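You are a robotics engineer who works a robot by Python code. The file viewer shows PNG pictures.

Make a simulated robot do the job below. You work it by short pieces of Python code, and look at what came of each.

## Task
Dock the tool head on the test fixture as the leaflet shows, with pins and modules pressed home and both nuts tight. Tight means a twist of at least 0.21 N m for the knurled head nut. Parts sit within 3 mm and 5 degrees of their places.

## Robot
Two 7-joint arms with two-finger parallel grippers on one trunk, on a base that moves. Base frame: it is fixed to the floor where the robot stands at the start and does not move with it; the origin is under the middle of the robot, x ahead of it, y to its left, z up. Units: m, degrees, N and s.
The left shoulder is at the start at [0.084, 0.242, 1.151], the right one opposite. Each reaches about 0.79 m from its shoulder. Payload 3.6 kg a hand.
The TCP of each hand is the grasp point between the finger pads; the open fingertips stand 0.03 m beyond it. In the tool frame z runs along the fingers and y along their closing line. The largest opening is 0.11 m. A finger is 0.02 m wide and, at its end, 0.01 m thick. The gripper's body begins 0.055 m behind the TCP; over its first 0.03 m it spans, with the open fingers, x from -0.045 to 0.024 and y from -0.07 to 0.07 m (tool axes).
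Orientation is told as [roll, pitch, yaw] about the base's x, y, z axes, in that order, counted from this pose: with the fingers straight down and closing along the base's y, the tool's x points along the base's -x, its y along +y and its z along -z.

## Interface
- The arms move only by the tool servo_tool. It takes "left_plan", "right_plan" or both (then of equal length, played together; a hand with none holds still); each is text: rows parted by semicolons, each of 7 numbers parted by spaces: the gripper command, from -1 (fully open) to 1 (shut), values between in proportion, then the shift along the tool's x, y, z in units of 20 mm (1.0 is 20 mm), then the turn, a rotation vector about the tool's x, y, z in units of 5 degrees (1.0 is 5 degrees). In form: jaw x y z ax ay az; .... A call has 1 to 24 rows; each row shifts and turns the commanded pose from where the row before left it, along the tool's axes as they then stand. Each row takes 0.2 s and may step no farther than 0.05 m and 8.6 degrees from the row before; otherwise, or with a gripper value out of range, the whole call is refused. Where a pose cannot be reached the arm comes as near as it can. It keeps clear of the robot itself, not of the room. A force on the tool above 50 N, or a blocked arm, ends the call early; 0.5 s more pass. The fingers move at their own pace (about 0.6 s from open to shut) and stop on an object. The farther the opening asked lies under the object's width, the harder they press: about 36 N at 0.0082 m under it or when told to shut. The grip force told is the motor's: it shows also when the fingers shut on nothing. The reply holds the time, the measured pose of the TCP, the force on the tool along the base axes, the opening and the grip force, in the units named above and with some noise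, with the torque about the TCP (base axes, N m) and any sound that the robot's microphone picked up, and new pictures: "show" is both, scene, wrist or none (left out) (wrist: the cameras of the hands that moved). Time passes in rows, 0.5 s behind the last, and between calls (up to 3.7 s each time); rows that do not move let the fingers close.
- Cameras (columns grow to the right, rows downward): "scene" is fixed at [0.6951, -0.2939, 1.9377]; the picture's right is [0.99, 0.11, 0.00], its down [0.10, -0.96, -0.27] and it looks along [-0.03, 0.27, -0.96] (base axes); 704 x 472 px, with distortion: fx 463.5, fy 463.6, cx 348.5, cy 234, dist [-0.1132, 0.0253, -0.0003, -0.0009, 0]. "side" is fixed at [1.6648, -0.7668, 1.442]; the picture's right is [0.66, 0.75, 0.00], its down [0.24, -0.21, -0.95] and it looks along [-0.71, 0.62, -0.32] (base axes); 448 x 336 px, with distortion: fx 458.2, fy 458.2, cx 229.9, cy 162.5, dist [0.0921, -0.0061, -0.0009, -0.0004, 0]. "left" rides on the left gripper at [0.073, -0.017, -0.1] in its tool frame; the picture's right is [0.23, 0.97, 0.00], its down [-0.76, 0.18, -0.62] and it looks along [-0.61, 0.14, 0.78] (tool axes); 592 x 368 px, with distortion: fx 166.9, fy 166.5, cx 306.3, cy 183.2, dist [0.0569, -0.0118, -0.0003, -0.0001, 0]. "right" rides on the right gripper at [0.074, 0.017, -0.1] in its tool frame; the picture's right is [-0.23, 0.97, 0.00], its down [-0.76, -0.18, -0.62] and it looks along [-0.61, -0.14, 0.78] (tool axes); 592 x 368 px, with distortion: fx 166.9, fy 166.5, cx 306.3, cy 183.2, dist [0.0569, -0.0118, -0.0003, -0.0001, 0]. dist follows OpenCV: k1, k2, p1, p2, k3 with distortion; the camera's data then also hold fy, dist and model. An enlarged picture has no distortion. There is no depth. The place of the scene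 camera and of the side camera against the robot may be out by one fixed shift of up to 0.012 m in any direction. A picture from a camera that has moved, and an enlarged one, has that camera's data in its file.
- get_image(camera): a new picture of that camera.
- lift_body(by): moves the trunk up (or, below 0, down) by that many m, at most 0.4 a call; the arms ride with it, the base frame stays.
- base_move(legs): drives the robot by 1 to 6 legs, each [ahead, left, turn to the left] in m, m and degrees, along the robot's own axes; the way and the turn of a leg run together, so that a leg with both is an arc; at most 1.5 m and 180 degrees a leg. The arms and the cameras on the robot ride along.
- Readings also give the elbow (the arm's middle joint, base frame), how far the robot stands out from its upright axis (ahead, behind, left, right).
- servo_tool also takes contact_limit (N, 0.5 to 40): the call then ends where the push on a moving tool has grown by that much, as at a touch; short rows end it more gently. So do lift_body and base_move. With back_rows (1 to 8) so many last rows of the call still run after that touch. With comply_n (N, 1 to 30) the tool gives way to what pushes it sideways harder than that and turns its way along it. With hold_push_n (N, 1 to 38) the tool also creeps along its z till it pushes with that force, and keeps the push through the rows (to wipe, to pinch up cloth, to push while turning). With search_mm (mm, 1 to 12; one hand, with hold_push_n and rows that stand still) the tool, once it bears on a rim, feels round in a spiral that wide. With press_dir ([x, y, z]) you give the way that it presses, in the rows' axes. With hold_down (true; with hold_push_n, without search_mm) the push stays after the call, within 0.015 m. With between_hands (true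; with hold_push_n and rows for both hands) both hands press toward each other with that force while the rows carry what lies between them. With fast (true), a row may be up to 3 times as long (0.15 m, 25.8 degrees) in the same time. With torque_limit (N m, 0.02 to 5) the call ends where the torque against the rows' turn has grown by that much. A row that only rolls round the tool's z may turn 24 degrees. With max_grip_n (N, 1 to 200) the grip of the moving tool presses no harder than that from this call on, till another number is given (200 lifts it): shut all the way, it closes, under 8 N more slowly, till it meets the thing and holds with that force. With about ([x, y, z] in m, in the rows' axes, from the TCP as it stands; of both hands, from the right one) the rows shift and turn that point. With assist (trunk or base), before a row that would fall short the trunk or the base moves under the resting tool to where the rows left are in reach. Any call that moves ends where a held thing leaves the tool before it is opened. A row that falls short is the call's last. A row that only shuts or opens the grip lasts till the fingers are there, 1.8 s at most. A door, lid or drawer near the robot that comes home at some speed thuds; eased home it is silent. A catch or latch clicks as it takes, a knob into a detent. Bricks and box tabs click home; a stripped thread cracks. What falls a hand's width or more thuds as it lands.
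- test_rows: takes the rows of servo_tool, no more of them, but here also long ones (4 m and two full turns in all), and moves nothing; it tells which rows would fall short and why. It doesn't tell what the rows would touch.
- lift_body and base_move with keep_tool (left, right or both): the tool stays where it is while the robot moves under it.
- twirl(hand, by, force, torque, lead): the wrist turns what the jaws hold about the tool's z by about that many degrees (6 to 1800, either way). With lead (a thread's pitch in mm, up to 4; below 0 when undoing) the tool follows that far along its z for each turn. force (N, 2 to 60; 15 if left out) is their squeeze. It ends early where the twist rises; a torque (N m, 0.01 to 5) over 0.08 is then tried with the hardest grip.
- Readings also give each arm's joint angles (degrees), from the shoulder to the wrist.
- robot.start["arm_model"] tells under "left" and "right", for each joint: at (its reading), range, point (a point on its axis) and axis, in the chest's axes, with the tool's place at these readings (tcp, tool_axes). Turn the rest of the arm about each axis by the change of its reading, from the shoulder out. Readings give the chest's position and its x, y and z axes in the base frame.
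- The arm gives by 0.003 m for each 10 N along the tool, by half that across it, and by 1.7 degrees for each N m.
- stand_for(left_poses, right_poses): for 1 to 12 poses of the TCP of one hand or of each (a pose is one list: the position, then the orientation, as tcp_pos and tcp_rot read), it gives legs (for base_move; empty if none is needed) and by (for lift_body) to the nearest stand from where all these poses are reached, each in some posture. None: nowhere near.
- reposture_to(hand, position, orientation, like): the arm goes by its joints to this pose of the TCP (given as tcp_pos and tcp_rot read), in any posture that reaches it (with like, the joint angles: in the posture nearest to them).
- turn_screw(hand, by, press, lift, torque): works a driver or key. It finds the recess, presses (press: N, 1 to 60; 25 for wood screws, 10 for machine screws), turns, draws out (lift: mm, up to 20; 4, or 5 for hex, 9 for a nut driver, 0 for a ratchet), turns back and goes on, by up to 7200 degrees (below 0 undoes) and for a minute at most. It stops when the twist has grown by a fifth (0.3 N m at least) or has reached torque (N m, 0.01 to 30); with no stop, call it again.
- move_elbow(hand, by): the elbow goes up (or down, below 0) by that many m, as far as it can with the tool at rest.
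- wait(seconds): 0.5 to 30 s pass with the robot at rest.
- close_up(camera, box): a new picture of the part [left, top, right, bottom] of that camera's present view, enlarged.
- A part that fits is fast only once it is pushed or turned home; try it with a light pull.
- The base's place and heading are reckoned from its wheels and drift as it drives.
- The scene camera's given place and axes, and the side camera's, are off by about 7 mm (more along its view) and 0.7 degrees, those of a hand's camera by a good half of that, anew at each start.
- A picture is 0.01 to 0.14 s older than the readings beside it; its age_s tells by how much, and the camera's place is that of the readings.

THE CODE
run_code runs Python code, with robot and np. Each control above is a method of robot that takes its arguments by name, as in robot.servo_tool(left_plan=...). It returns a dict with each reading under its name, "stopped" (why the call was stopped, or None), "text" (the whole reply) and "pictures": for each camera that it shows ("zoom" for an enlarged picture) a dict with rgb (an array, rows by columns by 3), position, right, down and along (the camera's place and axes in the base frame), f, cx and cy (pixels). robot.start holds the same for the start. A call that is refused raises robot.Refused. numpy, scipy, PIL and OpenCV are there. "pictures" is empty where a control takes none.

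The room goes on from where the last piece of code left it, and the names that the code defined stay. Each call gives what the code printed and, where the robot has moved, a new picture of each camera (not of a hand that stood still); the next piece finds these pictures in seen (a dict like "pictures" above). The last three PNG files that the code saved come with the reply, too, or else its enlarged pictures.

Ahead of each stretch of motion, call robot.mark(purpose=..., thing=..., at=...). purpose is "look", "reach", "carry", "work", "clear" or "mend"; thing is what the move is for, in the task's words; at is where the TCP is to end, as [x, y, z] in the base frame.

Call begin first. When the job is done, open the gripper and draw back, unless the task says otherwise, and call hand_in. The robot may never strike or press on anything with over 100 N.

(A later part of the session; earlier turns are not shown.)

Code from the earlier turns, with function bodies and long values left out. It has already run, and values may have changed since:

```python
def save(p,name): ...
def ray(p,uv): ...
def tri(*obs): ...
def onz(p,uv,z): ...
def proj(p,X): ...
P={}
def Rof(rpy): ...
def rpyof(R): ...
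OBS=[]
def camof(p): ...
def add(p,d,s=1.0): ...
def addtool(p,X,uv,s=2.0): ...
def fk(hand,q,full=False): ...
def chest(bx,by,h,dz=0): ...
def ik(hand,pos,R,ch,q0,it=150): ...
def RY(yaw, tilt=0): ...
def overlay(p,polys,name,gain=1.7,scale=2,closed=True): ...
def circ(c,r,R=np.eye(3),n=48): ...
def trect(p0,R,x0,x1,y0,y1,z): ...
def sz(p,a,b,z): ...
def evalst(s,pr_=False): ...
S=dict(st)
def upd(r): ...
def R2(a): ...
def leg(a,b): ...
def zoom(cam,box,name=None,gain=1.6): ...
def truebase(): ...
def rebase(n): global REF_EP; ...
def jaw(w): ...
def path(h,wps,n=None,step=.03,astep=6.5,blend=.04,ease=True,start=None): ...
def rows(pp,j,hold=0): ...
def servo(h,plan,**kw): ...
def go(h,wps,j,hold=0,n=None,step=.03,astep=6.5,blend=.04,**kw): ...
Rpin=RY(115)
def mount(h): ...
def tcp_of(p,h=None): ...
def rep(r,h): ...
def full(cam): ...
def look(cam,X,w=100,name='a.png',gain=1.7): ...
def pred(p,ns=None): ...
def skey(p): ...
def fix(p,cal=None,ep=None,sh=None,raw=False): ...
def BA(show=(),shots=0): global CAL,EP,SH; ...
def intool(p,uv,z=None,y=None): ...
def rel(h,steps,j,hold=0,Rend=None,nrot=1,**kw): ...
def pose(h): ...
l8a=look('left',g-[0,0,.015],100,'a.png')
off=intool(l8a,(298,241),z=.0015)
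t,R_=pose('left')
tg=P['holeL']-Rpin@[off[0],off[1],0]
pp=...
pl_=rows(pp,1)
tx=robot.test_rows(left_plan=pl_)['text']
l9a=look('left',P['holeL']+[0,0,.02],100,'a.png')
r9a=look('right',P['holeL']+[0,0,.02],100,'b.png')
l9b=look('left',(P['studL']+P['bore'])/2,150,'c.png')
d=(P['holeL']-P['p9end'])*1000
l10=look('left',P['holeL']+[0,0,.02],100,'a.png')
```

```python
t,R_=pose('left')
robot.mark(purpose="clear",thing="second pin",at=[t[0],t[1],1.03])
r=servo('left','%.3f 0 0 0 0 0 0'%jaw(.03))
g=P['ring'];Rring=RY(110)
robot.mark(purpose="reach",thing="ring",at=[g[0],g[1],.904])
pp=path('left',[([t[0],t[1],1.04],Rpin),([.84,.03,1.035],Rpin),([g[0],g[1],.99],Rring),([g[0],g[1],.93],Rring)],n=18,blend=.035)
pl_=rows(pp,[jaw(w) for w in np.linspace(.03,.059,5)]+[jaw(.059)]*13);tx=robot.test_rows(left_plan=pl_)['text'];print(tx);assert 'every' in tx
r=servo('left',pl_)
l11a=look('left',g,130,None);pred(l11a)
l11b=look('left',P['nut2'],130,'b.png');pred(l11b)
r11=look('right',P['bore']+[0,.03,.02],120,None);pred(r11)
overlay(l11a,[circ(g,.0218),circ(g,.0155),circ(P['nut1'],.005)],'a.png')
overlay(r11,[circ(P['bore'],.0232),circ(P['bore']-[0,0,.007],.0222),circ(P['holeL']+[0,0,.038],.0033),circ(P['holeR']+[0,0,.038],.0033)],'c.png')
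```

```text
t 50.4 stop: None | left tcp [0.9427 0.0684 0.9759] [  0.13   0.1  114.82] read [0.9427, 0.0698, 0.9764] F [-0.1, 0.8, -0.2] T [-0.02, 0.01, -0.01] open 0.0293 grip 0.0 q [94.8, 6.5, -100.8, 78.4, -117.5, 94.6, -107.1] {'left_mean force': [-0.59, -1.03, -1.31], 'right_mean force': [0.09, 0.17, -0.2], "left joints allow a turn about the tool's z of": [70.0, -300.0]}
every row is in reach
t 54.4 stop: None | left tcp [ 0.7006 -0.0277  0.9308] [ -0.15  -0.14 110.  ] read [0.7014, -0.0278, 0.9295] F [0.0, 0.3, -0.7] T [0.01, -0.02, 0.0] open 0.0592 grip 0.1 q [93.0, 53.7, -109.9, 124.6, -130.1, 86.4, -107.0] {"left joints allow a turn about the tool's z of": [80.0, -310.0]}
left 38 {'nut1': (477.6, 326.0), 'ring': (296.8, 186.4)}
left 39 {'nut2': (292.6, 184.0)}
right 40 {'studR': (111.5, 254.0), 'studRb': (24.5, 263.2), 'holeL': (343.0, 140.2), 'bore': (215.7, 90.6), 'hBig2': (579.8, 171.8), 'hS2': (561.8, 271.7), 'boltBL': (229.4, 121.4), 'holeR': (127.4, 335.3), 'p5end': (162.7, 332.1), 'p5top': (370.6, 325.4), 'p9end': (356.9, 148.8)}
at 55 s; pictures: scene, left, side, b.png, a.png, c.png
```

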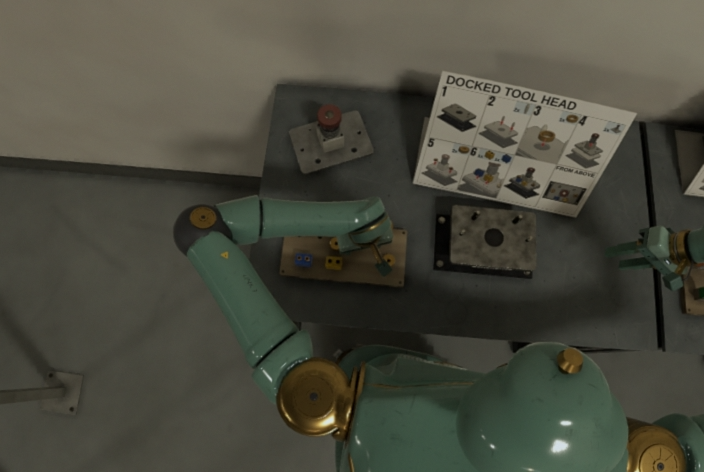

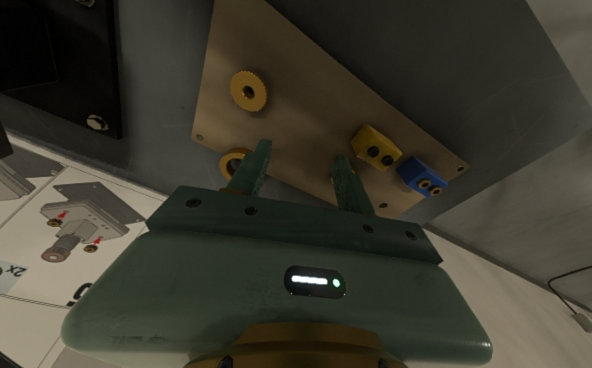

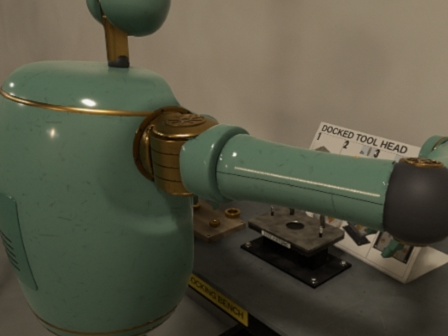

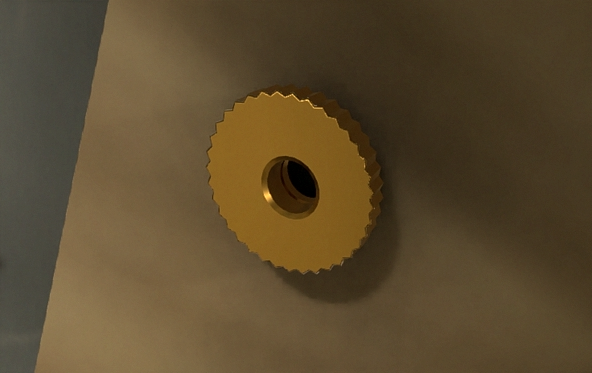

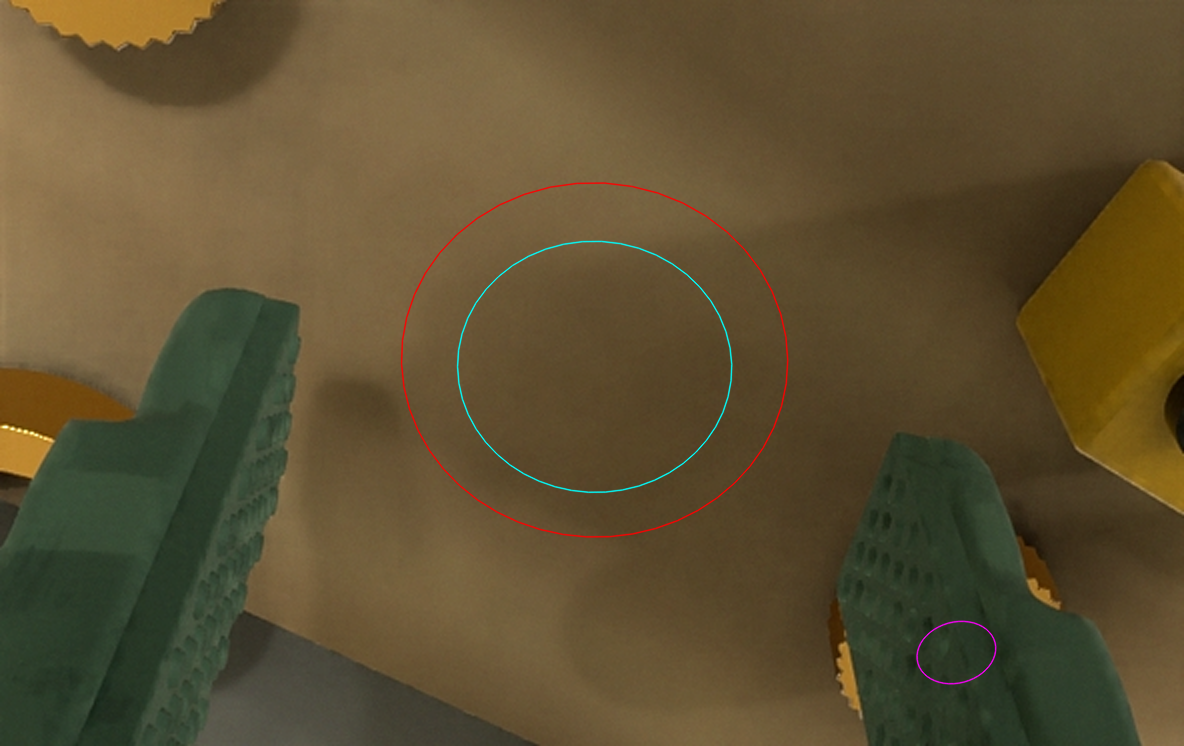

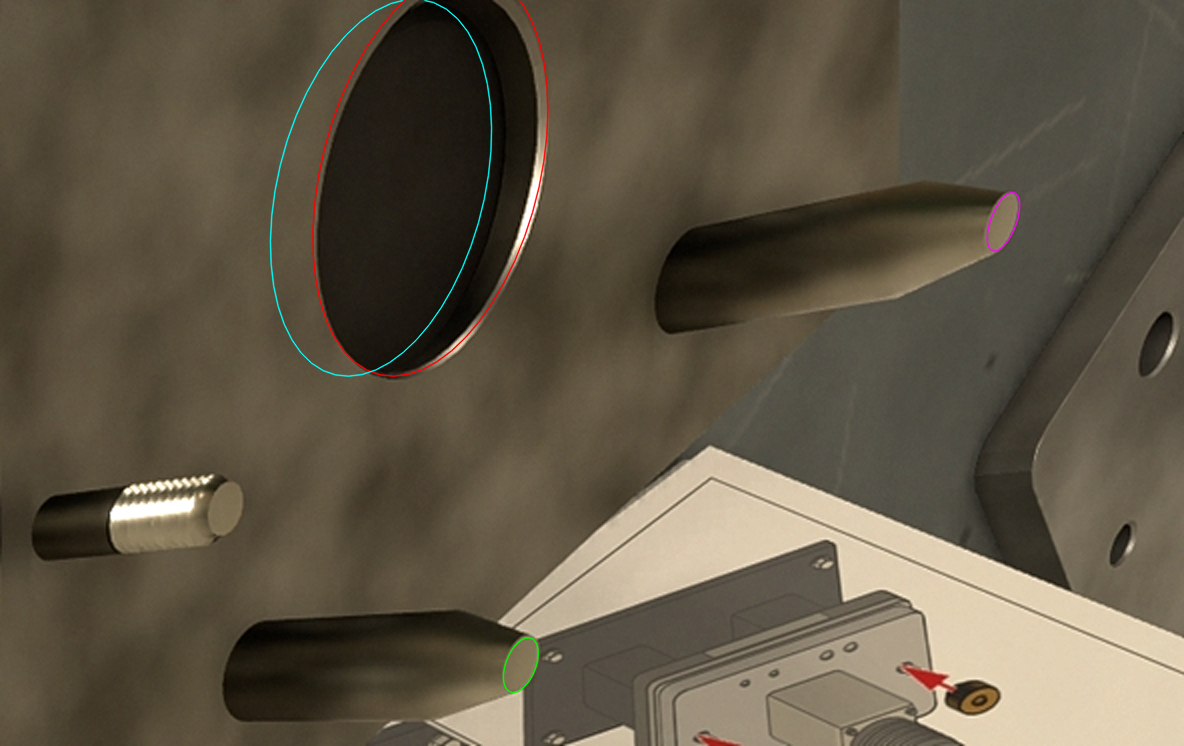

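```python
f=full('left');g=onz(fix(f),(235,168),.8798);print(g)
l12=look('left',g,110,'a.png');pred(l12,['trayBR','nut1','nut2'])
s12=look('side',g,75,'b.png');pred(s12,['trayBR','nut1','nut2'])
c12=look('scene',g,118,'c.png');pred(c12,['trayBR','nut1','nut2'])
```

```text
[0.751  0.0369 0.8798]
left 41 {'trayBR': (106.7, 19.1)}
side 42 {'trayBR': (270.1, 227.2), 'nut2': (106.1, 222.2)}
scene 43 {'trayBR': (454.1, 277.7), 'nut1': (57.0, 337.5), 'nut2': (365.9, 438.0)}
at 55 s; pictures: a.png, b.png, c.png
```

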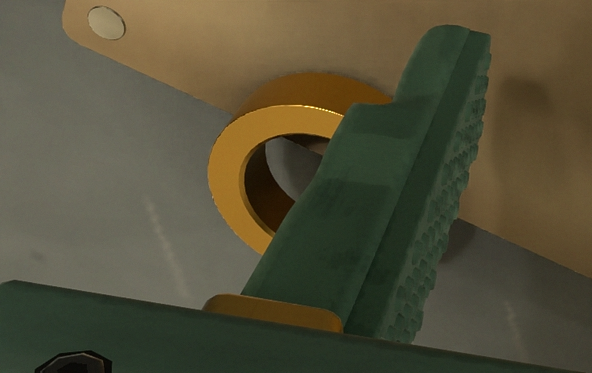

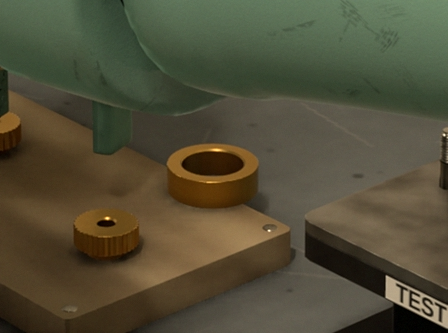

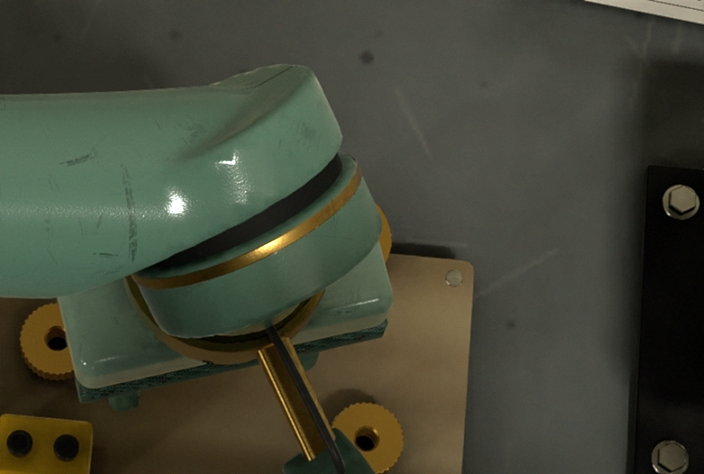

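```python
add(l12,{'trayBR':(106.5,22.5)});add(l11b,{'nut2':(290.5,187)});add(s12,{'trayBR':(270,227.5),'nut2':(106.5,221.5)})
add(r11,{'pinL':(501.5,111),'pinR':(260,332),'studR':(112,254)})
BA(['nut2','trayBR'],2)
def fitcirc(p,uvs,z):
    X=np.array([onz(fix(p),u,z)[:2] for u in uvs]);A=np.c_[2*X,np.ones(len(X))];s=np.linalg.lstsq(A,(X**2).sum(1),rcond=None)[0]
    return np.r_[s[:2],z],np.sqrt(s[2]+s[:2]@s[:2])
g,rr=fitcirc(l12,[(207.5,178),(229,123),(290,104),(340,113),(222,222),(262,256)],.8798);print(g,rr,tri((fix(l12),proj(fix(l12),g)),(fix(s12),(213,161))))
pol=[circ(g,rr),circ(g,.0155),circ(g-[0,0,.0135],rr)]
overlay(l12,pol,'a.png');overlay(s12,pol,'b.png')
```

```text
left [ 2.53  3.07 -7.58] [0.17 0.06 0.04] sd [0.32 0.36 0.62]
right [-0.06 -1.51  6.19] [ 0.1   0.1  -0.41] sd [0.39 0.41 0.6 ]
 shot left [ 0.7417 -0.0912  1.0307] [ 0.01 -0.35 -0.16] [-0.03 -0.   -0.02]
 shot right [ 1.262  -0.0748  1.1356] [ 0.02 -0.02 -0.03] [-0. -0.  0.]
nut2 [ 0.7654 -0.0444  0.8811] [0.4 0.5 0.7]
trayBR [0.7949 0.0294 0.8663] [0.4 0.5 0.7]
rms 0.4 tool [-0.2 -0.7  0.5  0.4 -0.  -0.7 -0.   1.4  0.2  0.4  0.   1.2  0.1 -0.5 -0.3  0.9  1.1  0.  -0.3 -0.8 -0.5 -0.9]
[0.7453 0.0361 0.8798] 0.022040210346087392 (array([0.7454, 0.0357, 0.8806]), [0.00017436514142197643, 0.00017436514142202982])
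at 55 s; pictures: a.png, b.png
```

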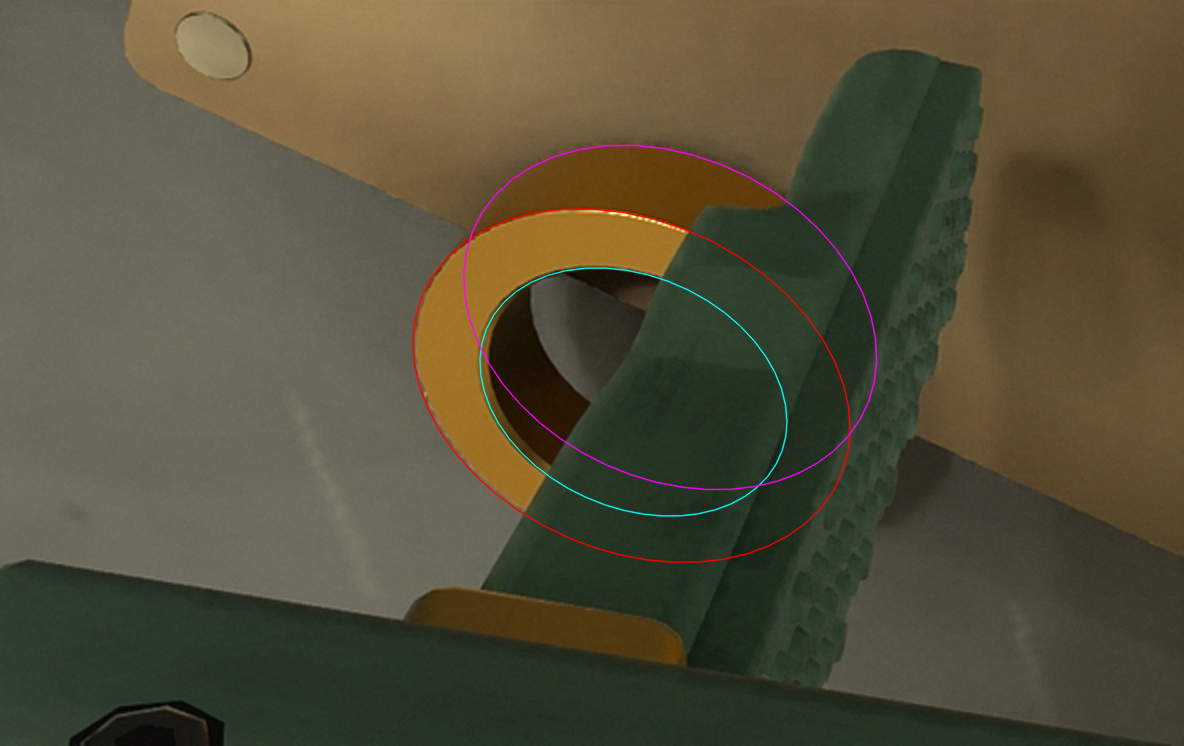

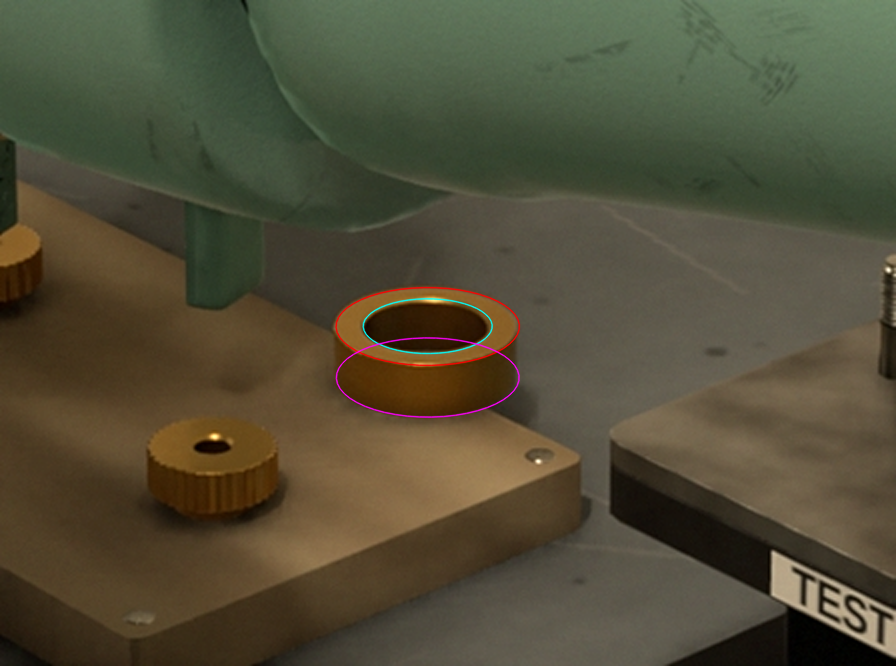

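```python
Rring=RY(92);gr=g.copy()
robot.mark(purpose="reach",thing="ring",at=[g[0],g[1],.9035])
r=go('left',[([g[0],g[1],.932],Rring),([g[0],g[1],.918],Rring)],jaw(.059),n=7,blend=.012)
l13=look('left',g,150,None)
overlay(l13,pol,'a.png')
```

```text
t 56.4 stop: None | left tcp [0.7427 0.0382 0.9181] [ 0.21  0.09 92.1 ] read [0.7433, 0.0392, 0.9167] F [-1.3, 0.6, -0.4] T [0.01, 0.02, 0.0] open 0.0592 grip 0.0 q [93.2, 40.5, -109.8, 106.7, -122.9, 83.1, -129.1] {"left joints allow a turn about the tool's z of": [50.0, -330.0]}
at 56 s; pictures: scene, left, side, a.png
```

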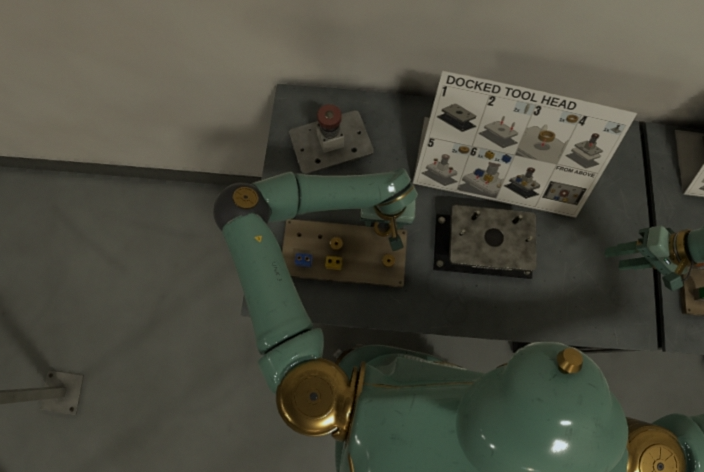

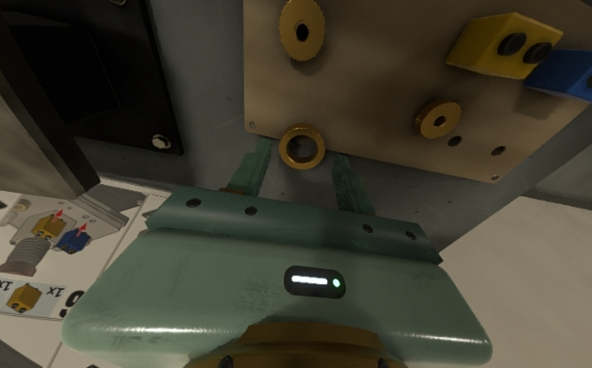

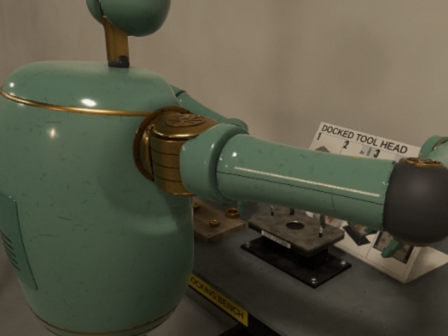

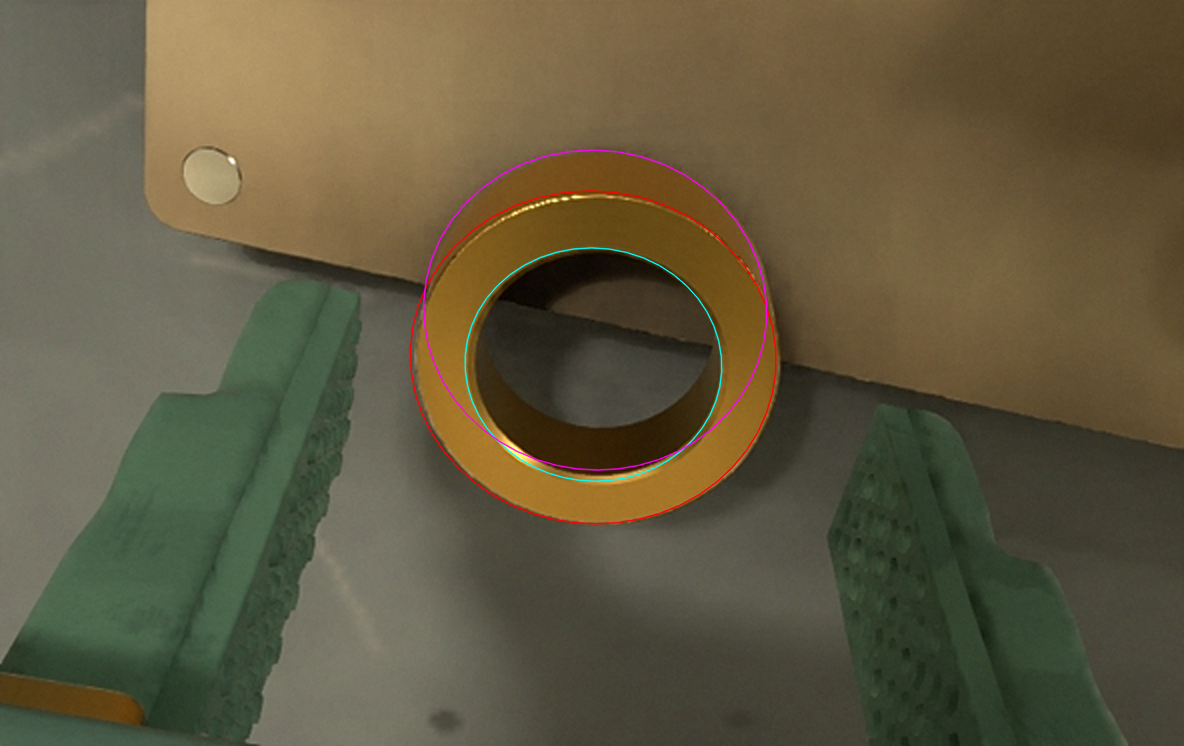

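```python
add(l13,{'trayBR':(106,87.5)})
r=rel('left',[[1.4,-1.2,-5],[.7,-.6,-5],[0,0,-4.5]],jaw(.059))
r=servo('left','1 0 0 0 0 0 0',max_grip_n=20)
l14=look('left',gr,150,'a.png');pred(l14,['trayBR'])
s14=look('side',gr,75,'b.png')
```

```text
t 57.4 stop: None | left tcp [0.7478 0.0353 0.9036] [ 0.23 -0.12 92.16] read [0.7464, 0.0355, 0.903] F [0.0, 0.1, 1.1] T [0.02, -0.03, 0.02] open 0.0592 grip 0.1 q [91.3, 39.7, -110.2, 106.1, -124.2, 81.7, -127.6] {"left joints allow a turn about the tool's z of": [50.0, -330.0]}
t 58.6 stop: None | left tcp [0.7473 0.037  0.9033] [ 0.34  0.   92.09] read [0.7475, 0.0367, 0.9037] F [-0.3, 0.1, -0.3] T [0.01, -0.02, -0.02] open 0.0434 grip 17.8 q [91.4, 39.6, -110.2, 105.9, -124.0, 81.8, -127.8] {'left_mean force': [-0.06, 0.21, -0.09], 'right_mean force': [0.02, 0.05, -0.08], "left joints allow a turn about the tool's z of": [50.0, -330.0]}
left 45 {'trayBR': (87.8, 79.7)}
at 59 s; pictures: scene, left, side, a.png, b.png
```

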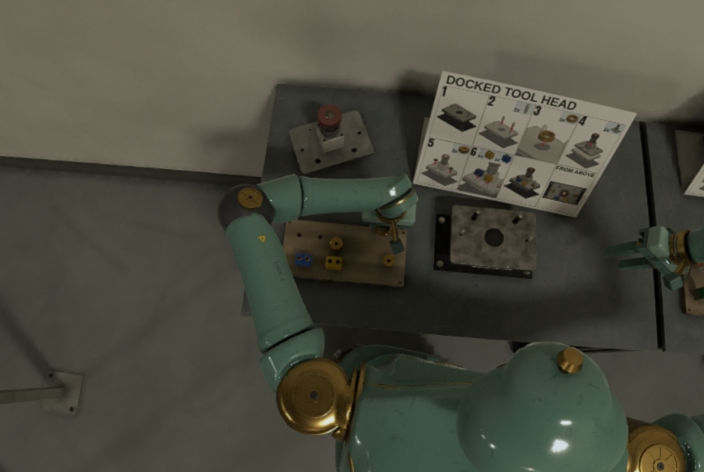

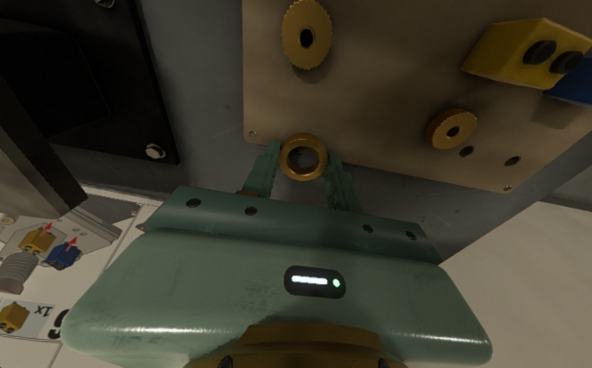

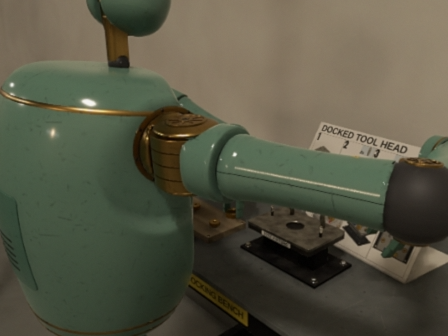

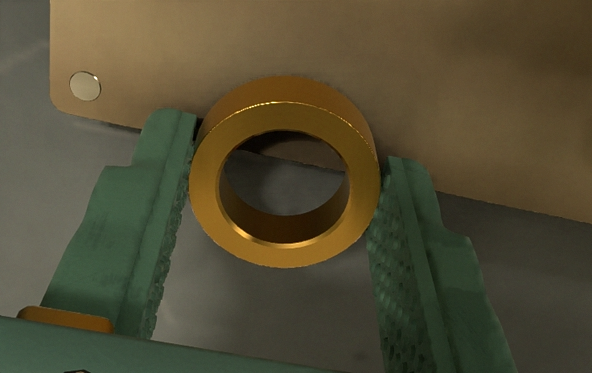

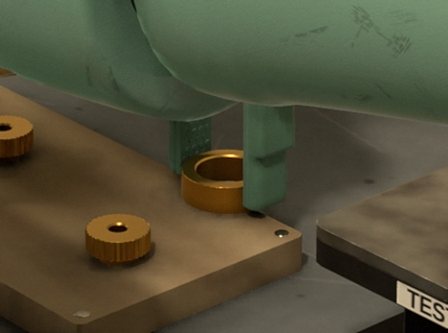

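```python
def fitcirc_tool(p,uvs,z):
    X=np.array([intool(p,u,z=z)[:2] for u in uvs]);A=np.c_[2*X,np.ones(len(X))];s=np.linalg.lstsq(A,(X**2).sum(1),rcond=None)[0]
    return np.r_[s[:2],z],np.sqrt(s[2]+s[:2]@s[:2])
off,rr=fitcirc_tool(l14,[(189,183),(283,101),(380.5,182),(286,267.5)],.0234);print(off,rr)
t,R_=pose('left');Rb=RY(100);tg=P['bore']-Rb@[off[0],off[1],0]
robot.mark(purpose="carry",thing="ring",at=[*tg[:2],.966])
pp=path('left',[([t[0],t[1],.96],None),([.84,.02,1.045],Rb),([*tg[:2],1.045],Rb),([*tg[:2],.979],Rb)],n=17,blend=.035)
pl_=rows(pp,1);tx=robot.test_rows(left_plan=pl_)['text'];print(tx);assert 'every' in tx
r=servo('left',pl_)
l15=look('left',P['bore']+[0,0,.01],150,'a.png');pred(l15,['bore','pinL','pinR','studL','studR'])
l15b=look('left',P['bore']+[0,0,.01],280,'b.png');pred(l15b,['bore','pinL','pinR','studL','studR'])
r15=look('right',P['bore']+[0,0,.01],110,None)
t,R_=pose('left');c=t+R_@off
pol=[circ(c,.022,R_),circ(c+R_@[0,0,.0135],.022,R_),circ(P['bore'],.0232)];overlay(r15,pol,'c.png');print(c,P['bore'])
```

```text
[-0.0011  0.0002  0.0234] 0.021767160452695725
every row is in reach
t 62.5 stop: None | left tcp [0.9947 0.0253 0.9791] [-0.38 -0.13 99.89] read [0.9955, 0.0247, 0.9797] F [0.5, 0.0, -0.6] T [-0.02, 0.02, 0.0] open 0.0434 grip 17.3 q [95.6, -0.7, -101.4, 80.0, -116.9, 93.6, -112.9] {"left joints allow a turn about the tool's z of": [60.0, -310.0]}
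Traceback (most recent call last):
  File "code45", line 11, in <module>
    l15=look('left',P['bore']+[0,0,.01],150,'a.png');pred(l15,['bore','pinL','pinR','studL','studR'])
                                                     ~~~~^^^^^^^^^^^^^^^^^^^^^^^^^^^^^^^^^^^^^^^^^^^^
  File "code25", line 30, in pred
    u=proj(q,P[n])
             ~^^^
KeyError: 'pinL'
at 62 s; pictures: scene, left, side, a.png
```

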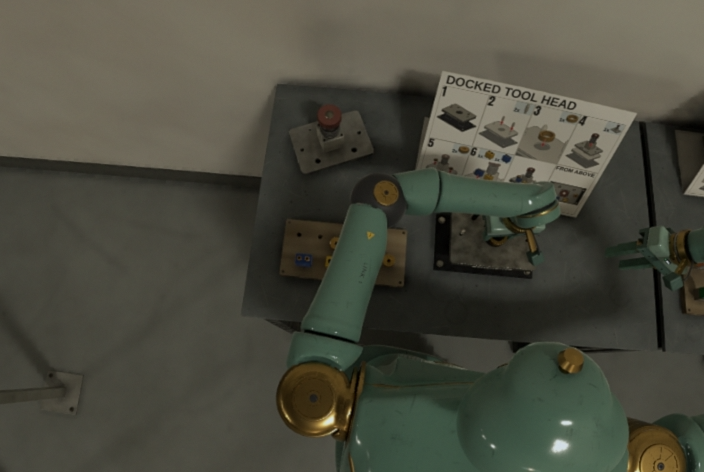

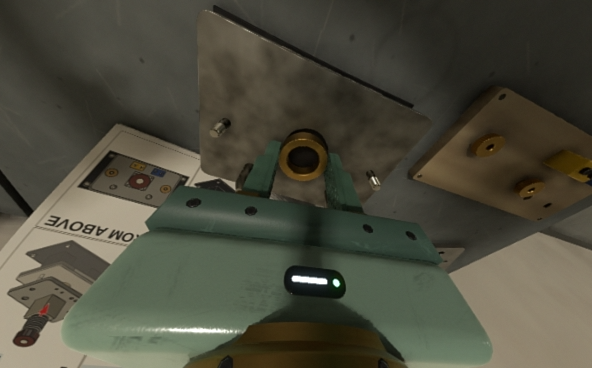

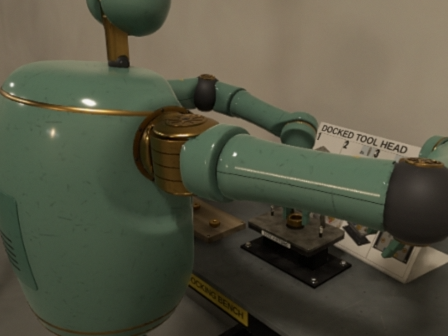

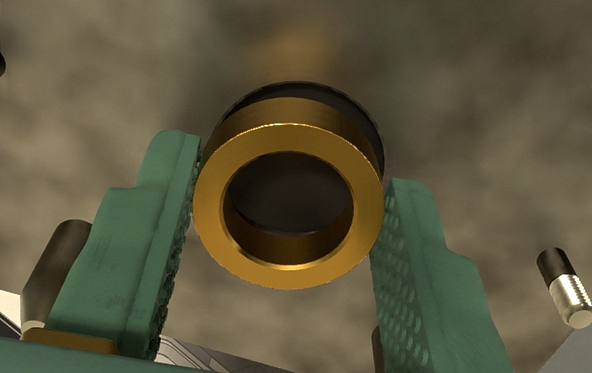

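```python
P['pinL']=P['holeL']+[0,0,.038];P['pinR']=P['holeR']+[0,0,.038]
for k in ('p5top','p5end','p9end'): P.pop(k,None)
OBS[:]=[o for o in OBS if o[1] not in('p5top','p5end','p9end')]
l15b=look('left',P['studR'],100,'a.png');pred(l15b,['studR']);pred(l15,['studL'])
r15=look('right',P['bore']+[0,0,.01],110,None)
t,R_=pose('left');c=t+R_@off
pol=[circ(c,.022,R_),circ(c+R_@[0,0,.0135],.022,R_),circ(P['bore'],.0232)];overlay(r15,pol,'c.png');overlay(l15,pol,'b.png');print(c,P['bore'])
```

```text
left 48 {'studR': (292.2, 189.0)}
left 47 {'studL': (581.1, 319.7)}
[0.9944 0.0264 0.9557] [0.9935 0.0249 0.9343]
at 62 s; pictures: a.png, c.png, b.png
```

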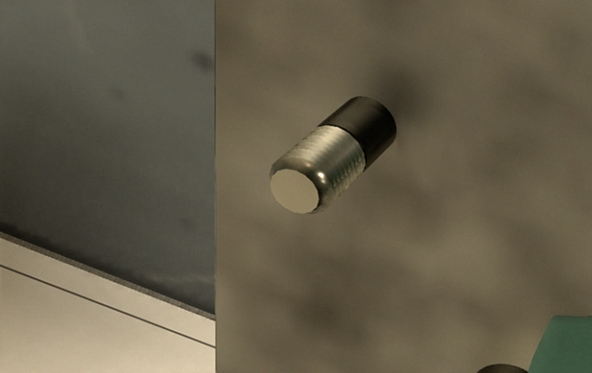

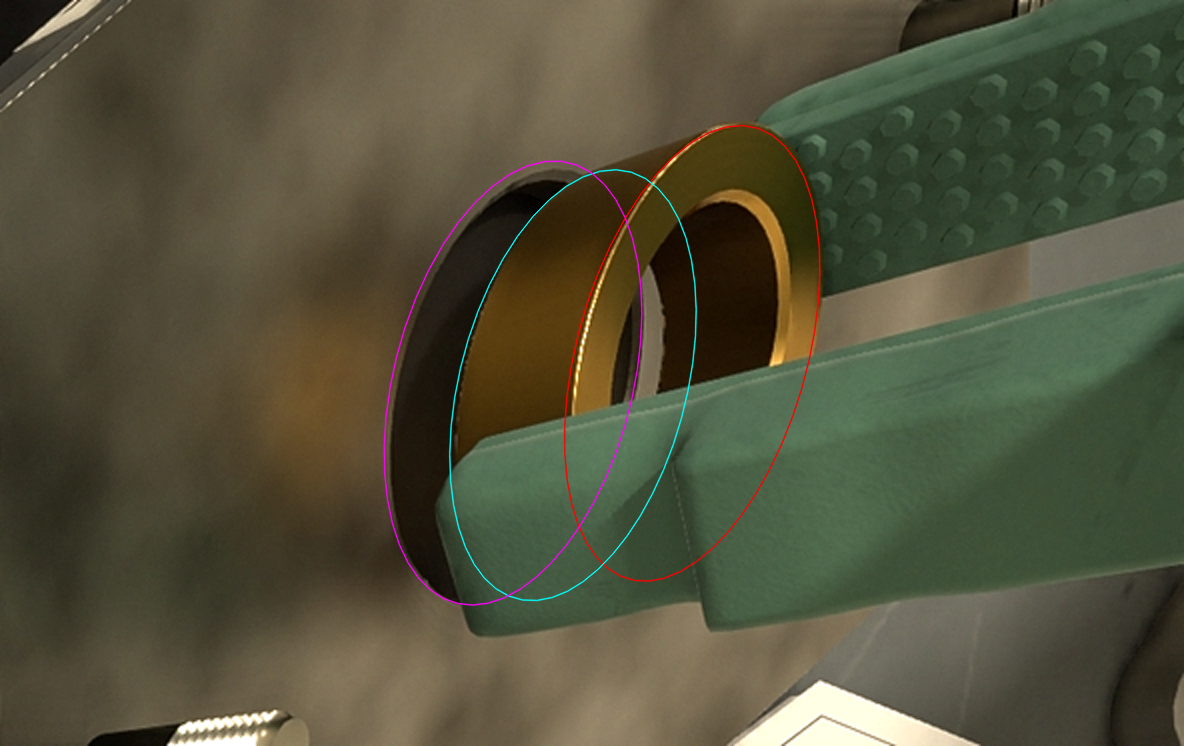

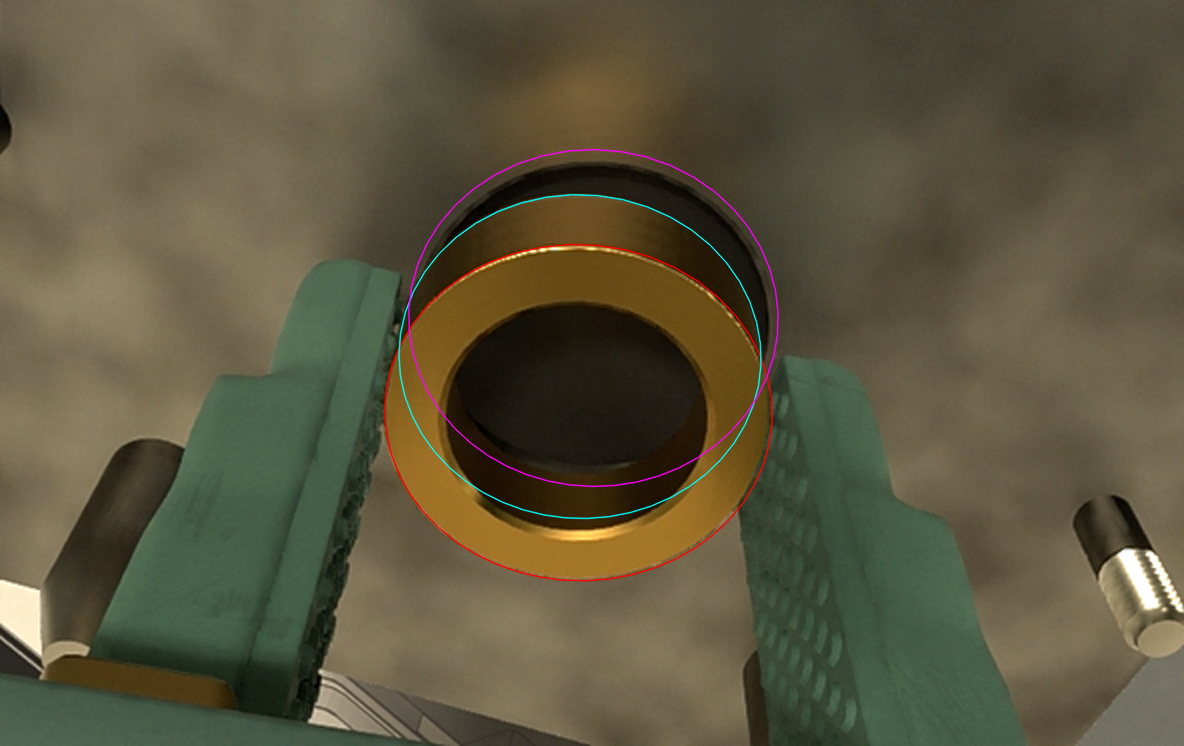

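```python
add(l15b,{'studR':(294.5,191)});add(l15,{'studL':(580,318.5)})
r=rel('left',[[-.5,-.6,-3],[-.3,-.3,-3]],1)
robot.mark(purpose="work",thing="ring",at=[.994,.024,.966])
r=servo('left','1 0 0 0 0 0 0; 1 0 0 0 0 0 0; 1 0 0 0 0 0 0',hold_push_n=12,search_mm=3)
l16=look('left',P['bore']+[0,0,.01],150,'a.png');r16=look('right',P['bore']+[0,0,.01],110,'b.png')
```

```text
t 63.2 stop: None | left tcp [0.9937 0.0221 0.9727] [-0.48 -0.16 99.71] read [0.9939, 0.0231, 0.9728] F [0.0, 0.6, -0.1] T [0.0, 0.03, 0.01] open 0.0434 grip 18.0 q [95.0, -0.4, -101.8, 80.6, -117.2, 93.1, -112.3] {"left joints allow a turn about the tool's z of": [60.0, -300.0]}
t 73.6 stop: stopped in row 3 (left hand): it sank and bears again, or is held from two sides; the commanded pose is now the measured one | left tcp [0.9927 0.0254 0.9654] [ -0.03   0.87 100.55] read [0.9925, 0.0266, 0.9667] F [1.7, -1.6, -1.1] T [-0.05, -0.06, 0.05] open 0.0434 grip 17.7 q [94.4, -0.9, -102.4, 78.5, -115.9, 92.3, -113.1] {'left_mean force': [0.64, 0.87, 7.0], 'right_mean force': [-0.03, 0.04, 0.05], "left joints allow a turn about the tool's z of": [60.0, -310.0], 'the left tool went since the first touch': [0.0, 0.0031, -0.004], 'stopped in row 3 (left hand)': 'it sank and bears again, or is held from two sides; the commanded pose is now the measured one'}
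at 74 s; pictures: scene, left, side, a.png, b.png
```

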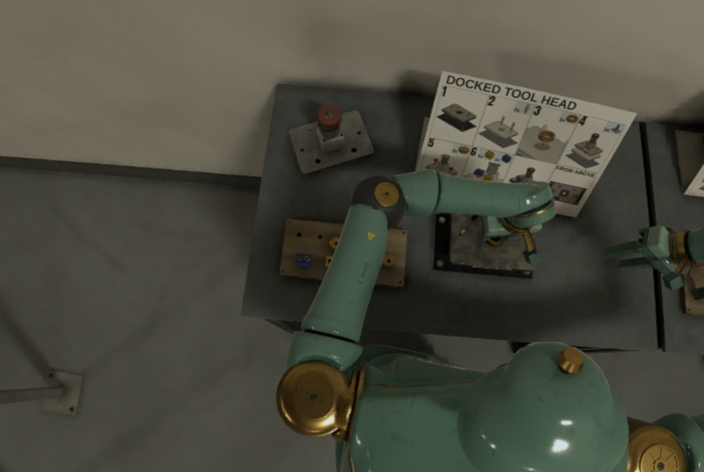

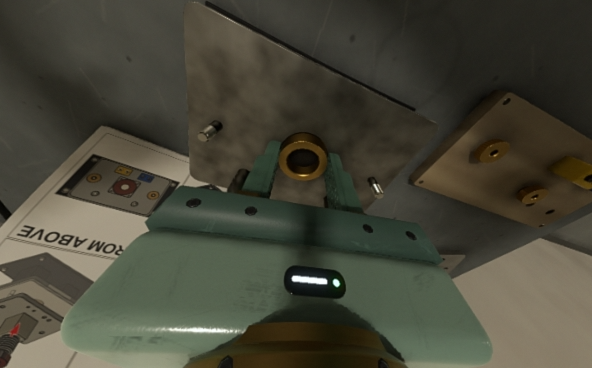

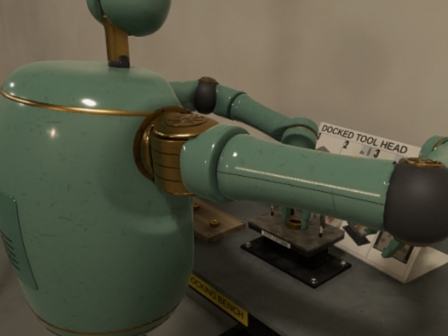

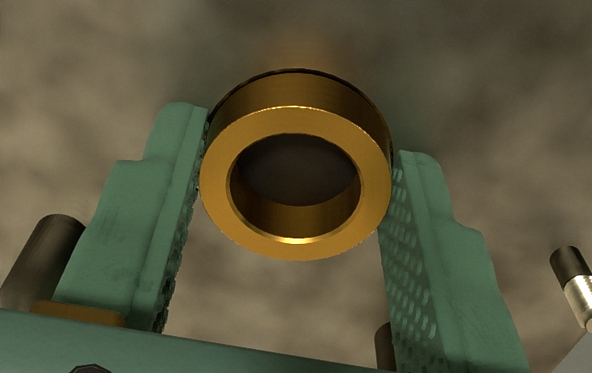

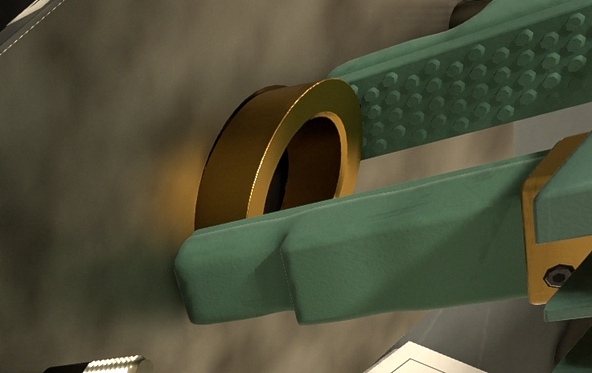

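```python
robot.mark(purpose="clear",thing="ring",at=[.993,.025,.966])
r=servo('left','%.3f 0 0 0 0 0 0'%jaw(.054))
l17=look('left',P['bore']+[0,0,.01],150,'c.png');r17=look('right',P['bore']+[0,0,.01],110,None)
pol=[circ(P['bore']+[0,.0003,.0085],.0218),circ(P['bore'],.0232)];overlay(r17,pol,'b.png');overlay(l17,pol,'a.png')
```

```text
t 74.2 stop: None | left tcp [0.9923 0.0281 0.9659] [ -0.13   0.64 100.42] read [0.9904, 0.0273, 0.9669] F [0.1, 0.3, 1.0] T [0.01, 0.01, 0.02] open 0.0539 grip 0.2 q [94.5, -0.8, -102.6, 78.5, -116.1, 92.2, -113.2] {'left_mean force': [0.62, -1.23, 0.3], 'right_mean force': [0.03, -0.13, -0.21], "left joints allow a turn about the tool's z of": [60.0, -310.0]}
at 74 s; pictures: scene, left, side, c.png, b.png, a.png
```

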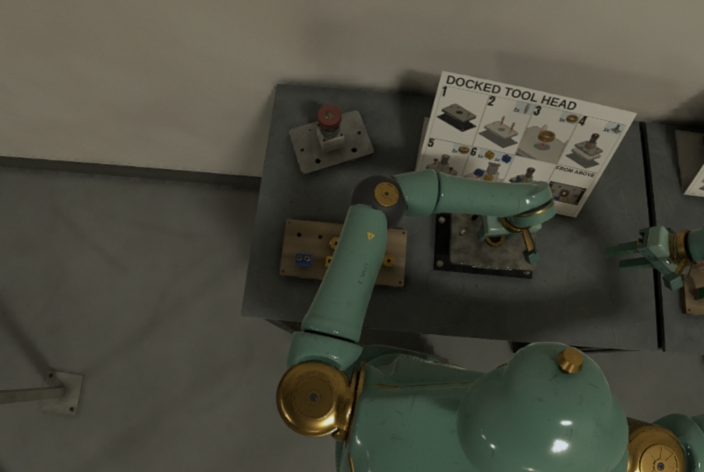

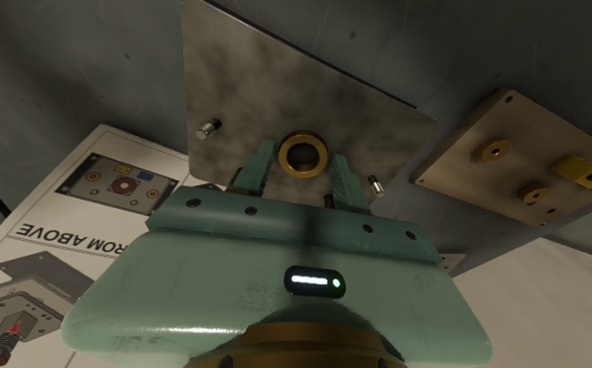

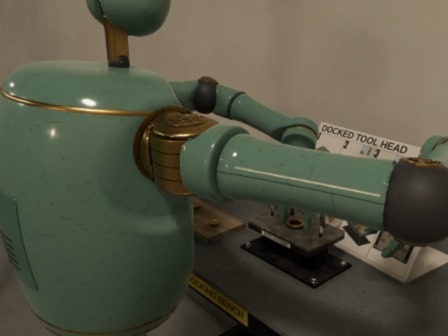

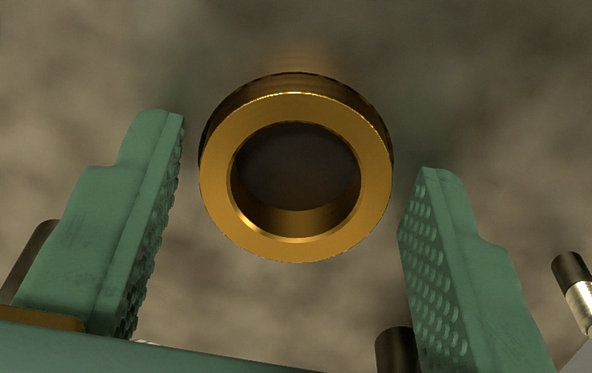

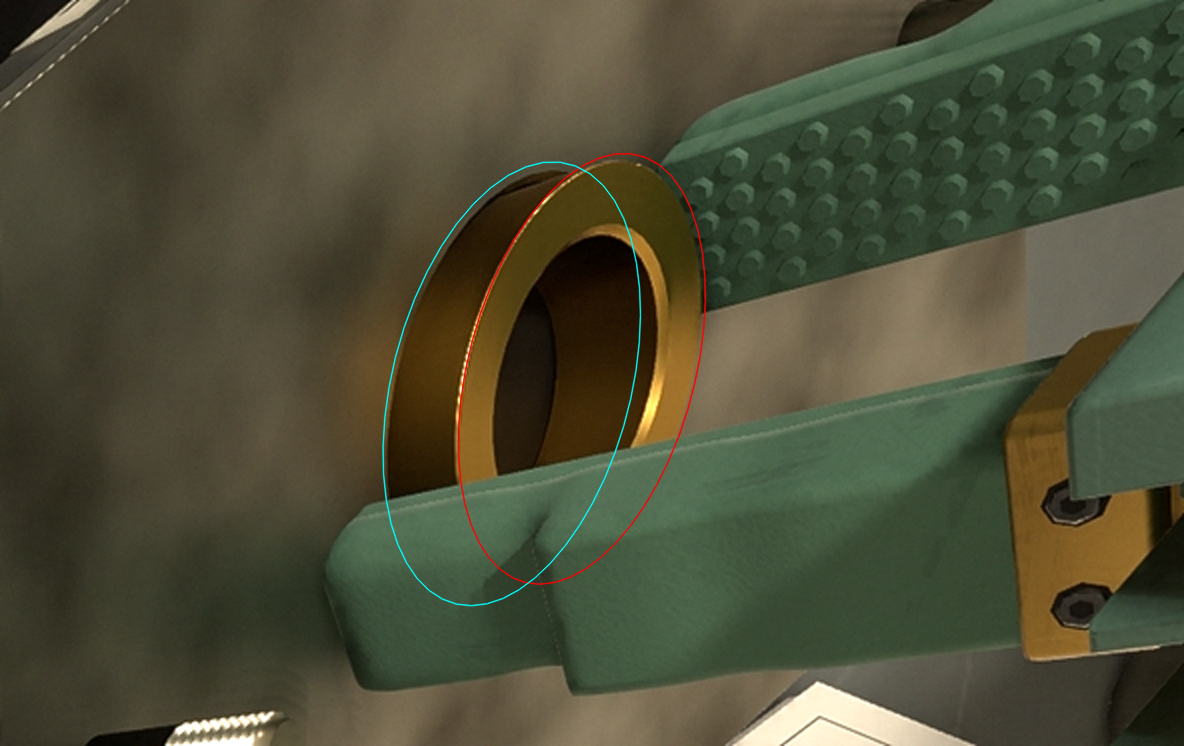

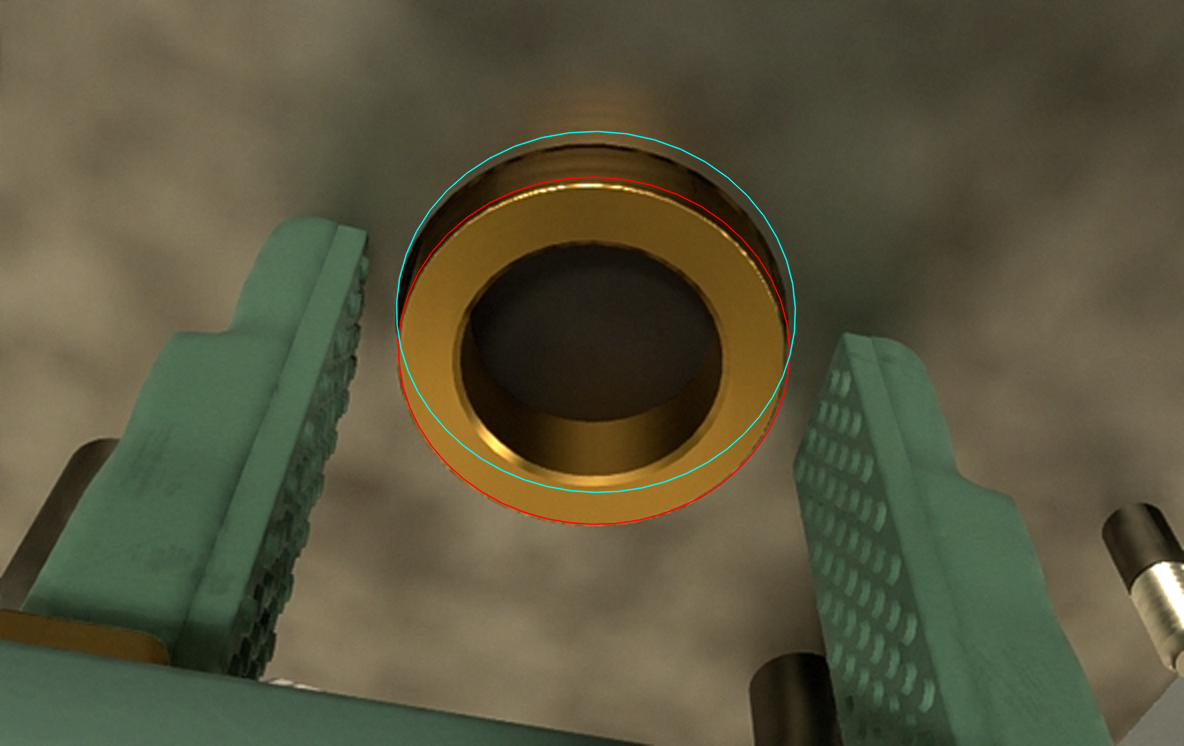

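```python
c18=look('scene',P['headtop']-[0,0,.06],118,'a.png');pred(c18,['headtop','hBig1','hBig2','hS1','hS2'])
g=P['headtop'];Rh=RY(130);t,R_=pose('left')
pp=path('left',[([t[0],t[1],1.07],RY(102)),([.74,.10,1.085],RY(118)),([g[0],g[1],1.075],Rh),([g[0],g[1],.985],Rh)],n=22,blend=.04)
print(robot.test_rows(left_plan=rows(pp,jaw(.08)))['text'])
pp2=path('left',[([g[0],g[1],1.03],Rh)],n=2,start=pp[-1])
print(robot.test_rows(left_plan=rows(pp+pp2[1:],jaw(.08)))['text'])
ch=(np.array(S['chest position']),np.array(S['chest axes']).T)
for z in(1.075,.985): print(ik('left',[g[0],g[1],z],Rh,ch,S['left_joint angles']))
```

```text
scene 54 {'headtop': (348.9, 164.2), 'hBig1': (282.7, 437.4), 'hBig2': (493.4, 373.5), 'hS1': (191.7, 371.8), 'hS2': (522.6, 272.7)}
every row is in reach
every row is in reach
(array([ 104.87  ,   26.6403, -109.9741,   34.0452, -106.0352,  106.2438, -163.469 ]), np.float64(2.785645889579883e-16), np.float64(8.530960729282214), array([ 0.5659, -0.0394,  1.2679]))
(array([  94.6621,   25.9596, -106.1248,   32.0125, -105.376 ,   95.9681, -159.4429]), np.float64(1.8946718827223651e-16), np.float64(12.557148384528148), array([ 0.5701, -0.0365,  1.218 ]))
at 74 s; pictures: scene, side, a.png
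```

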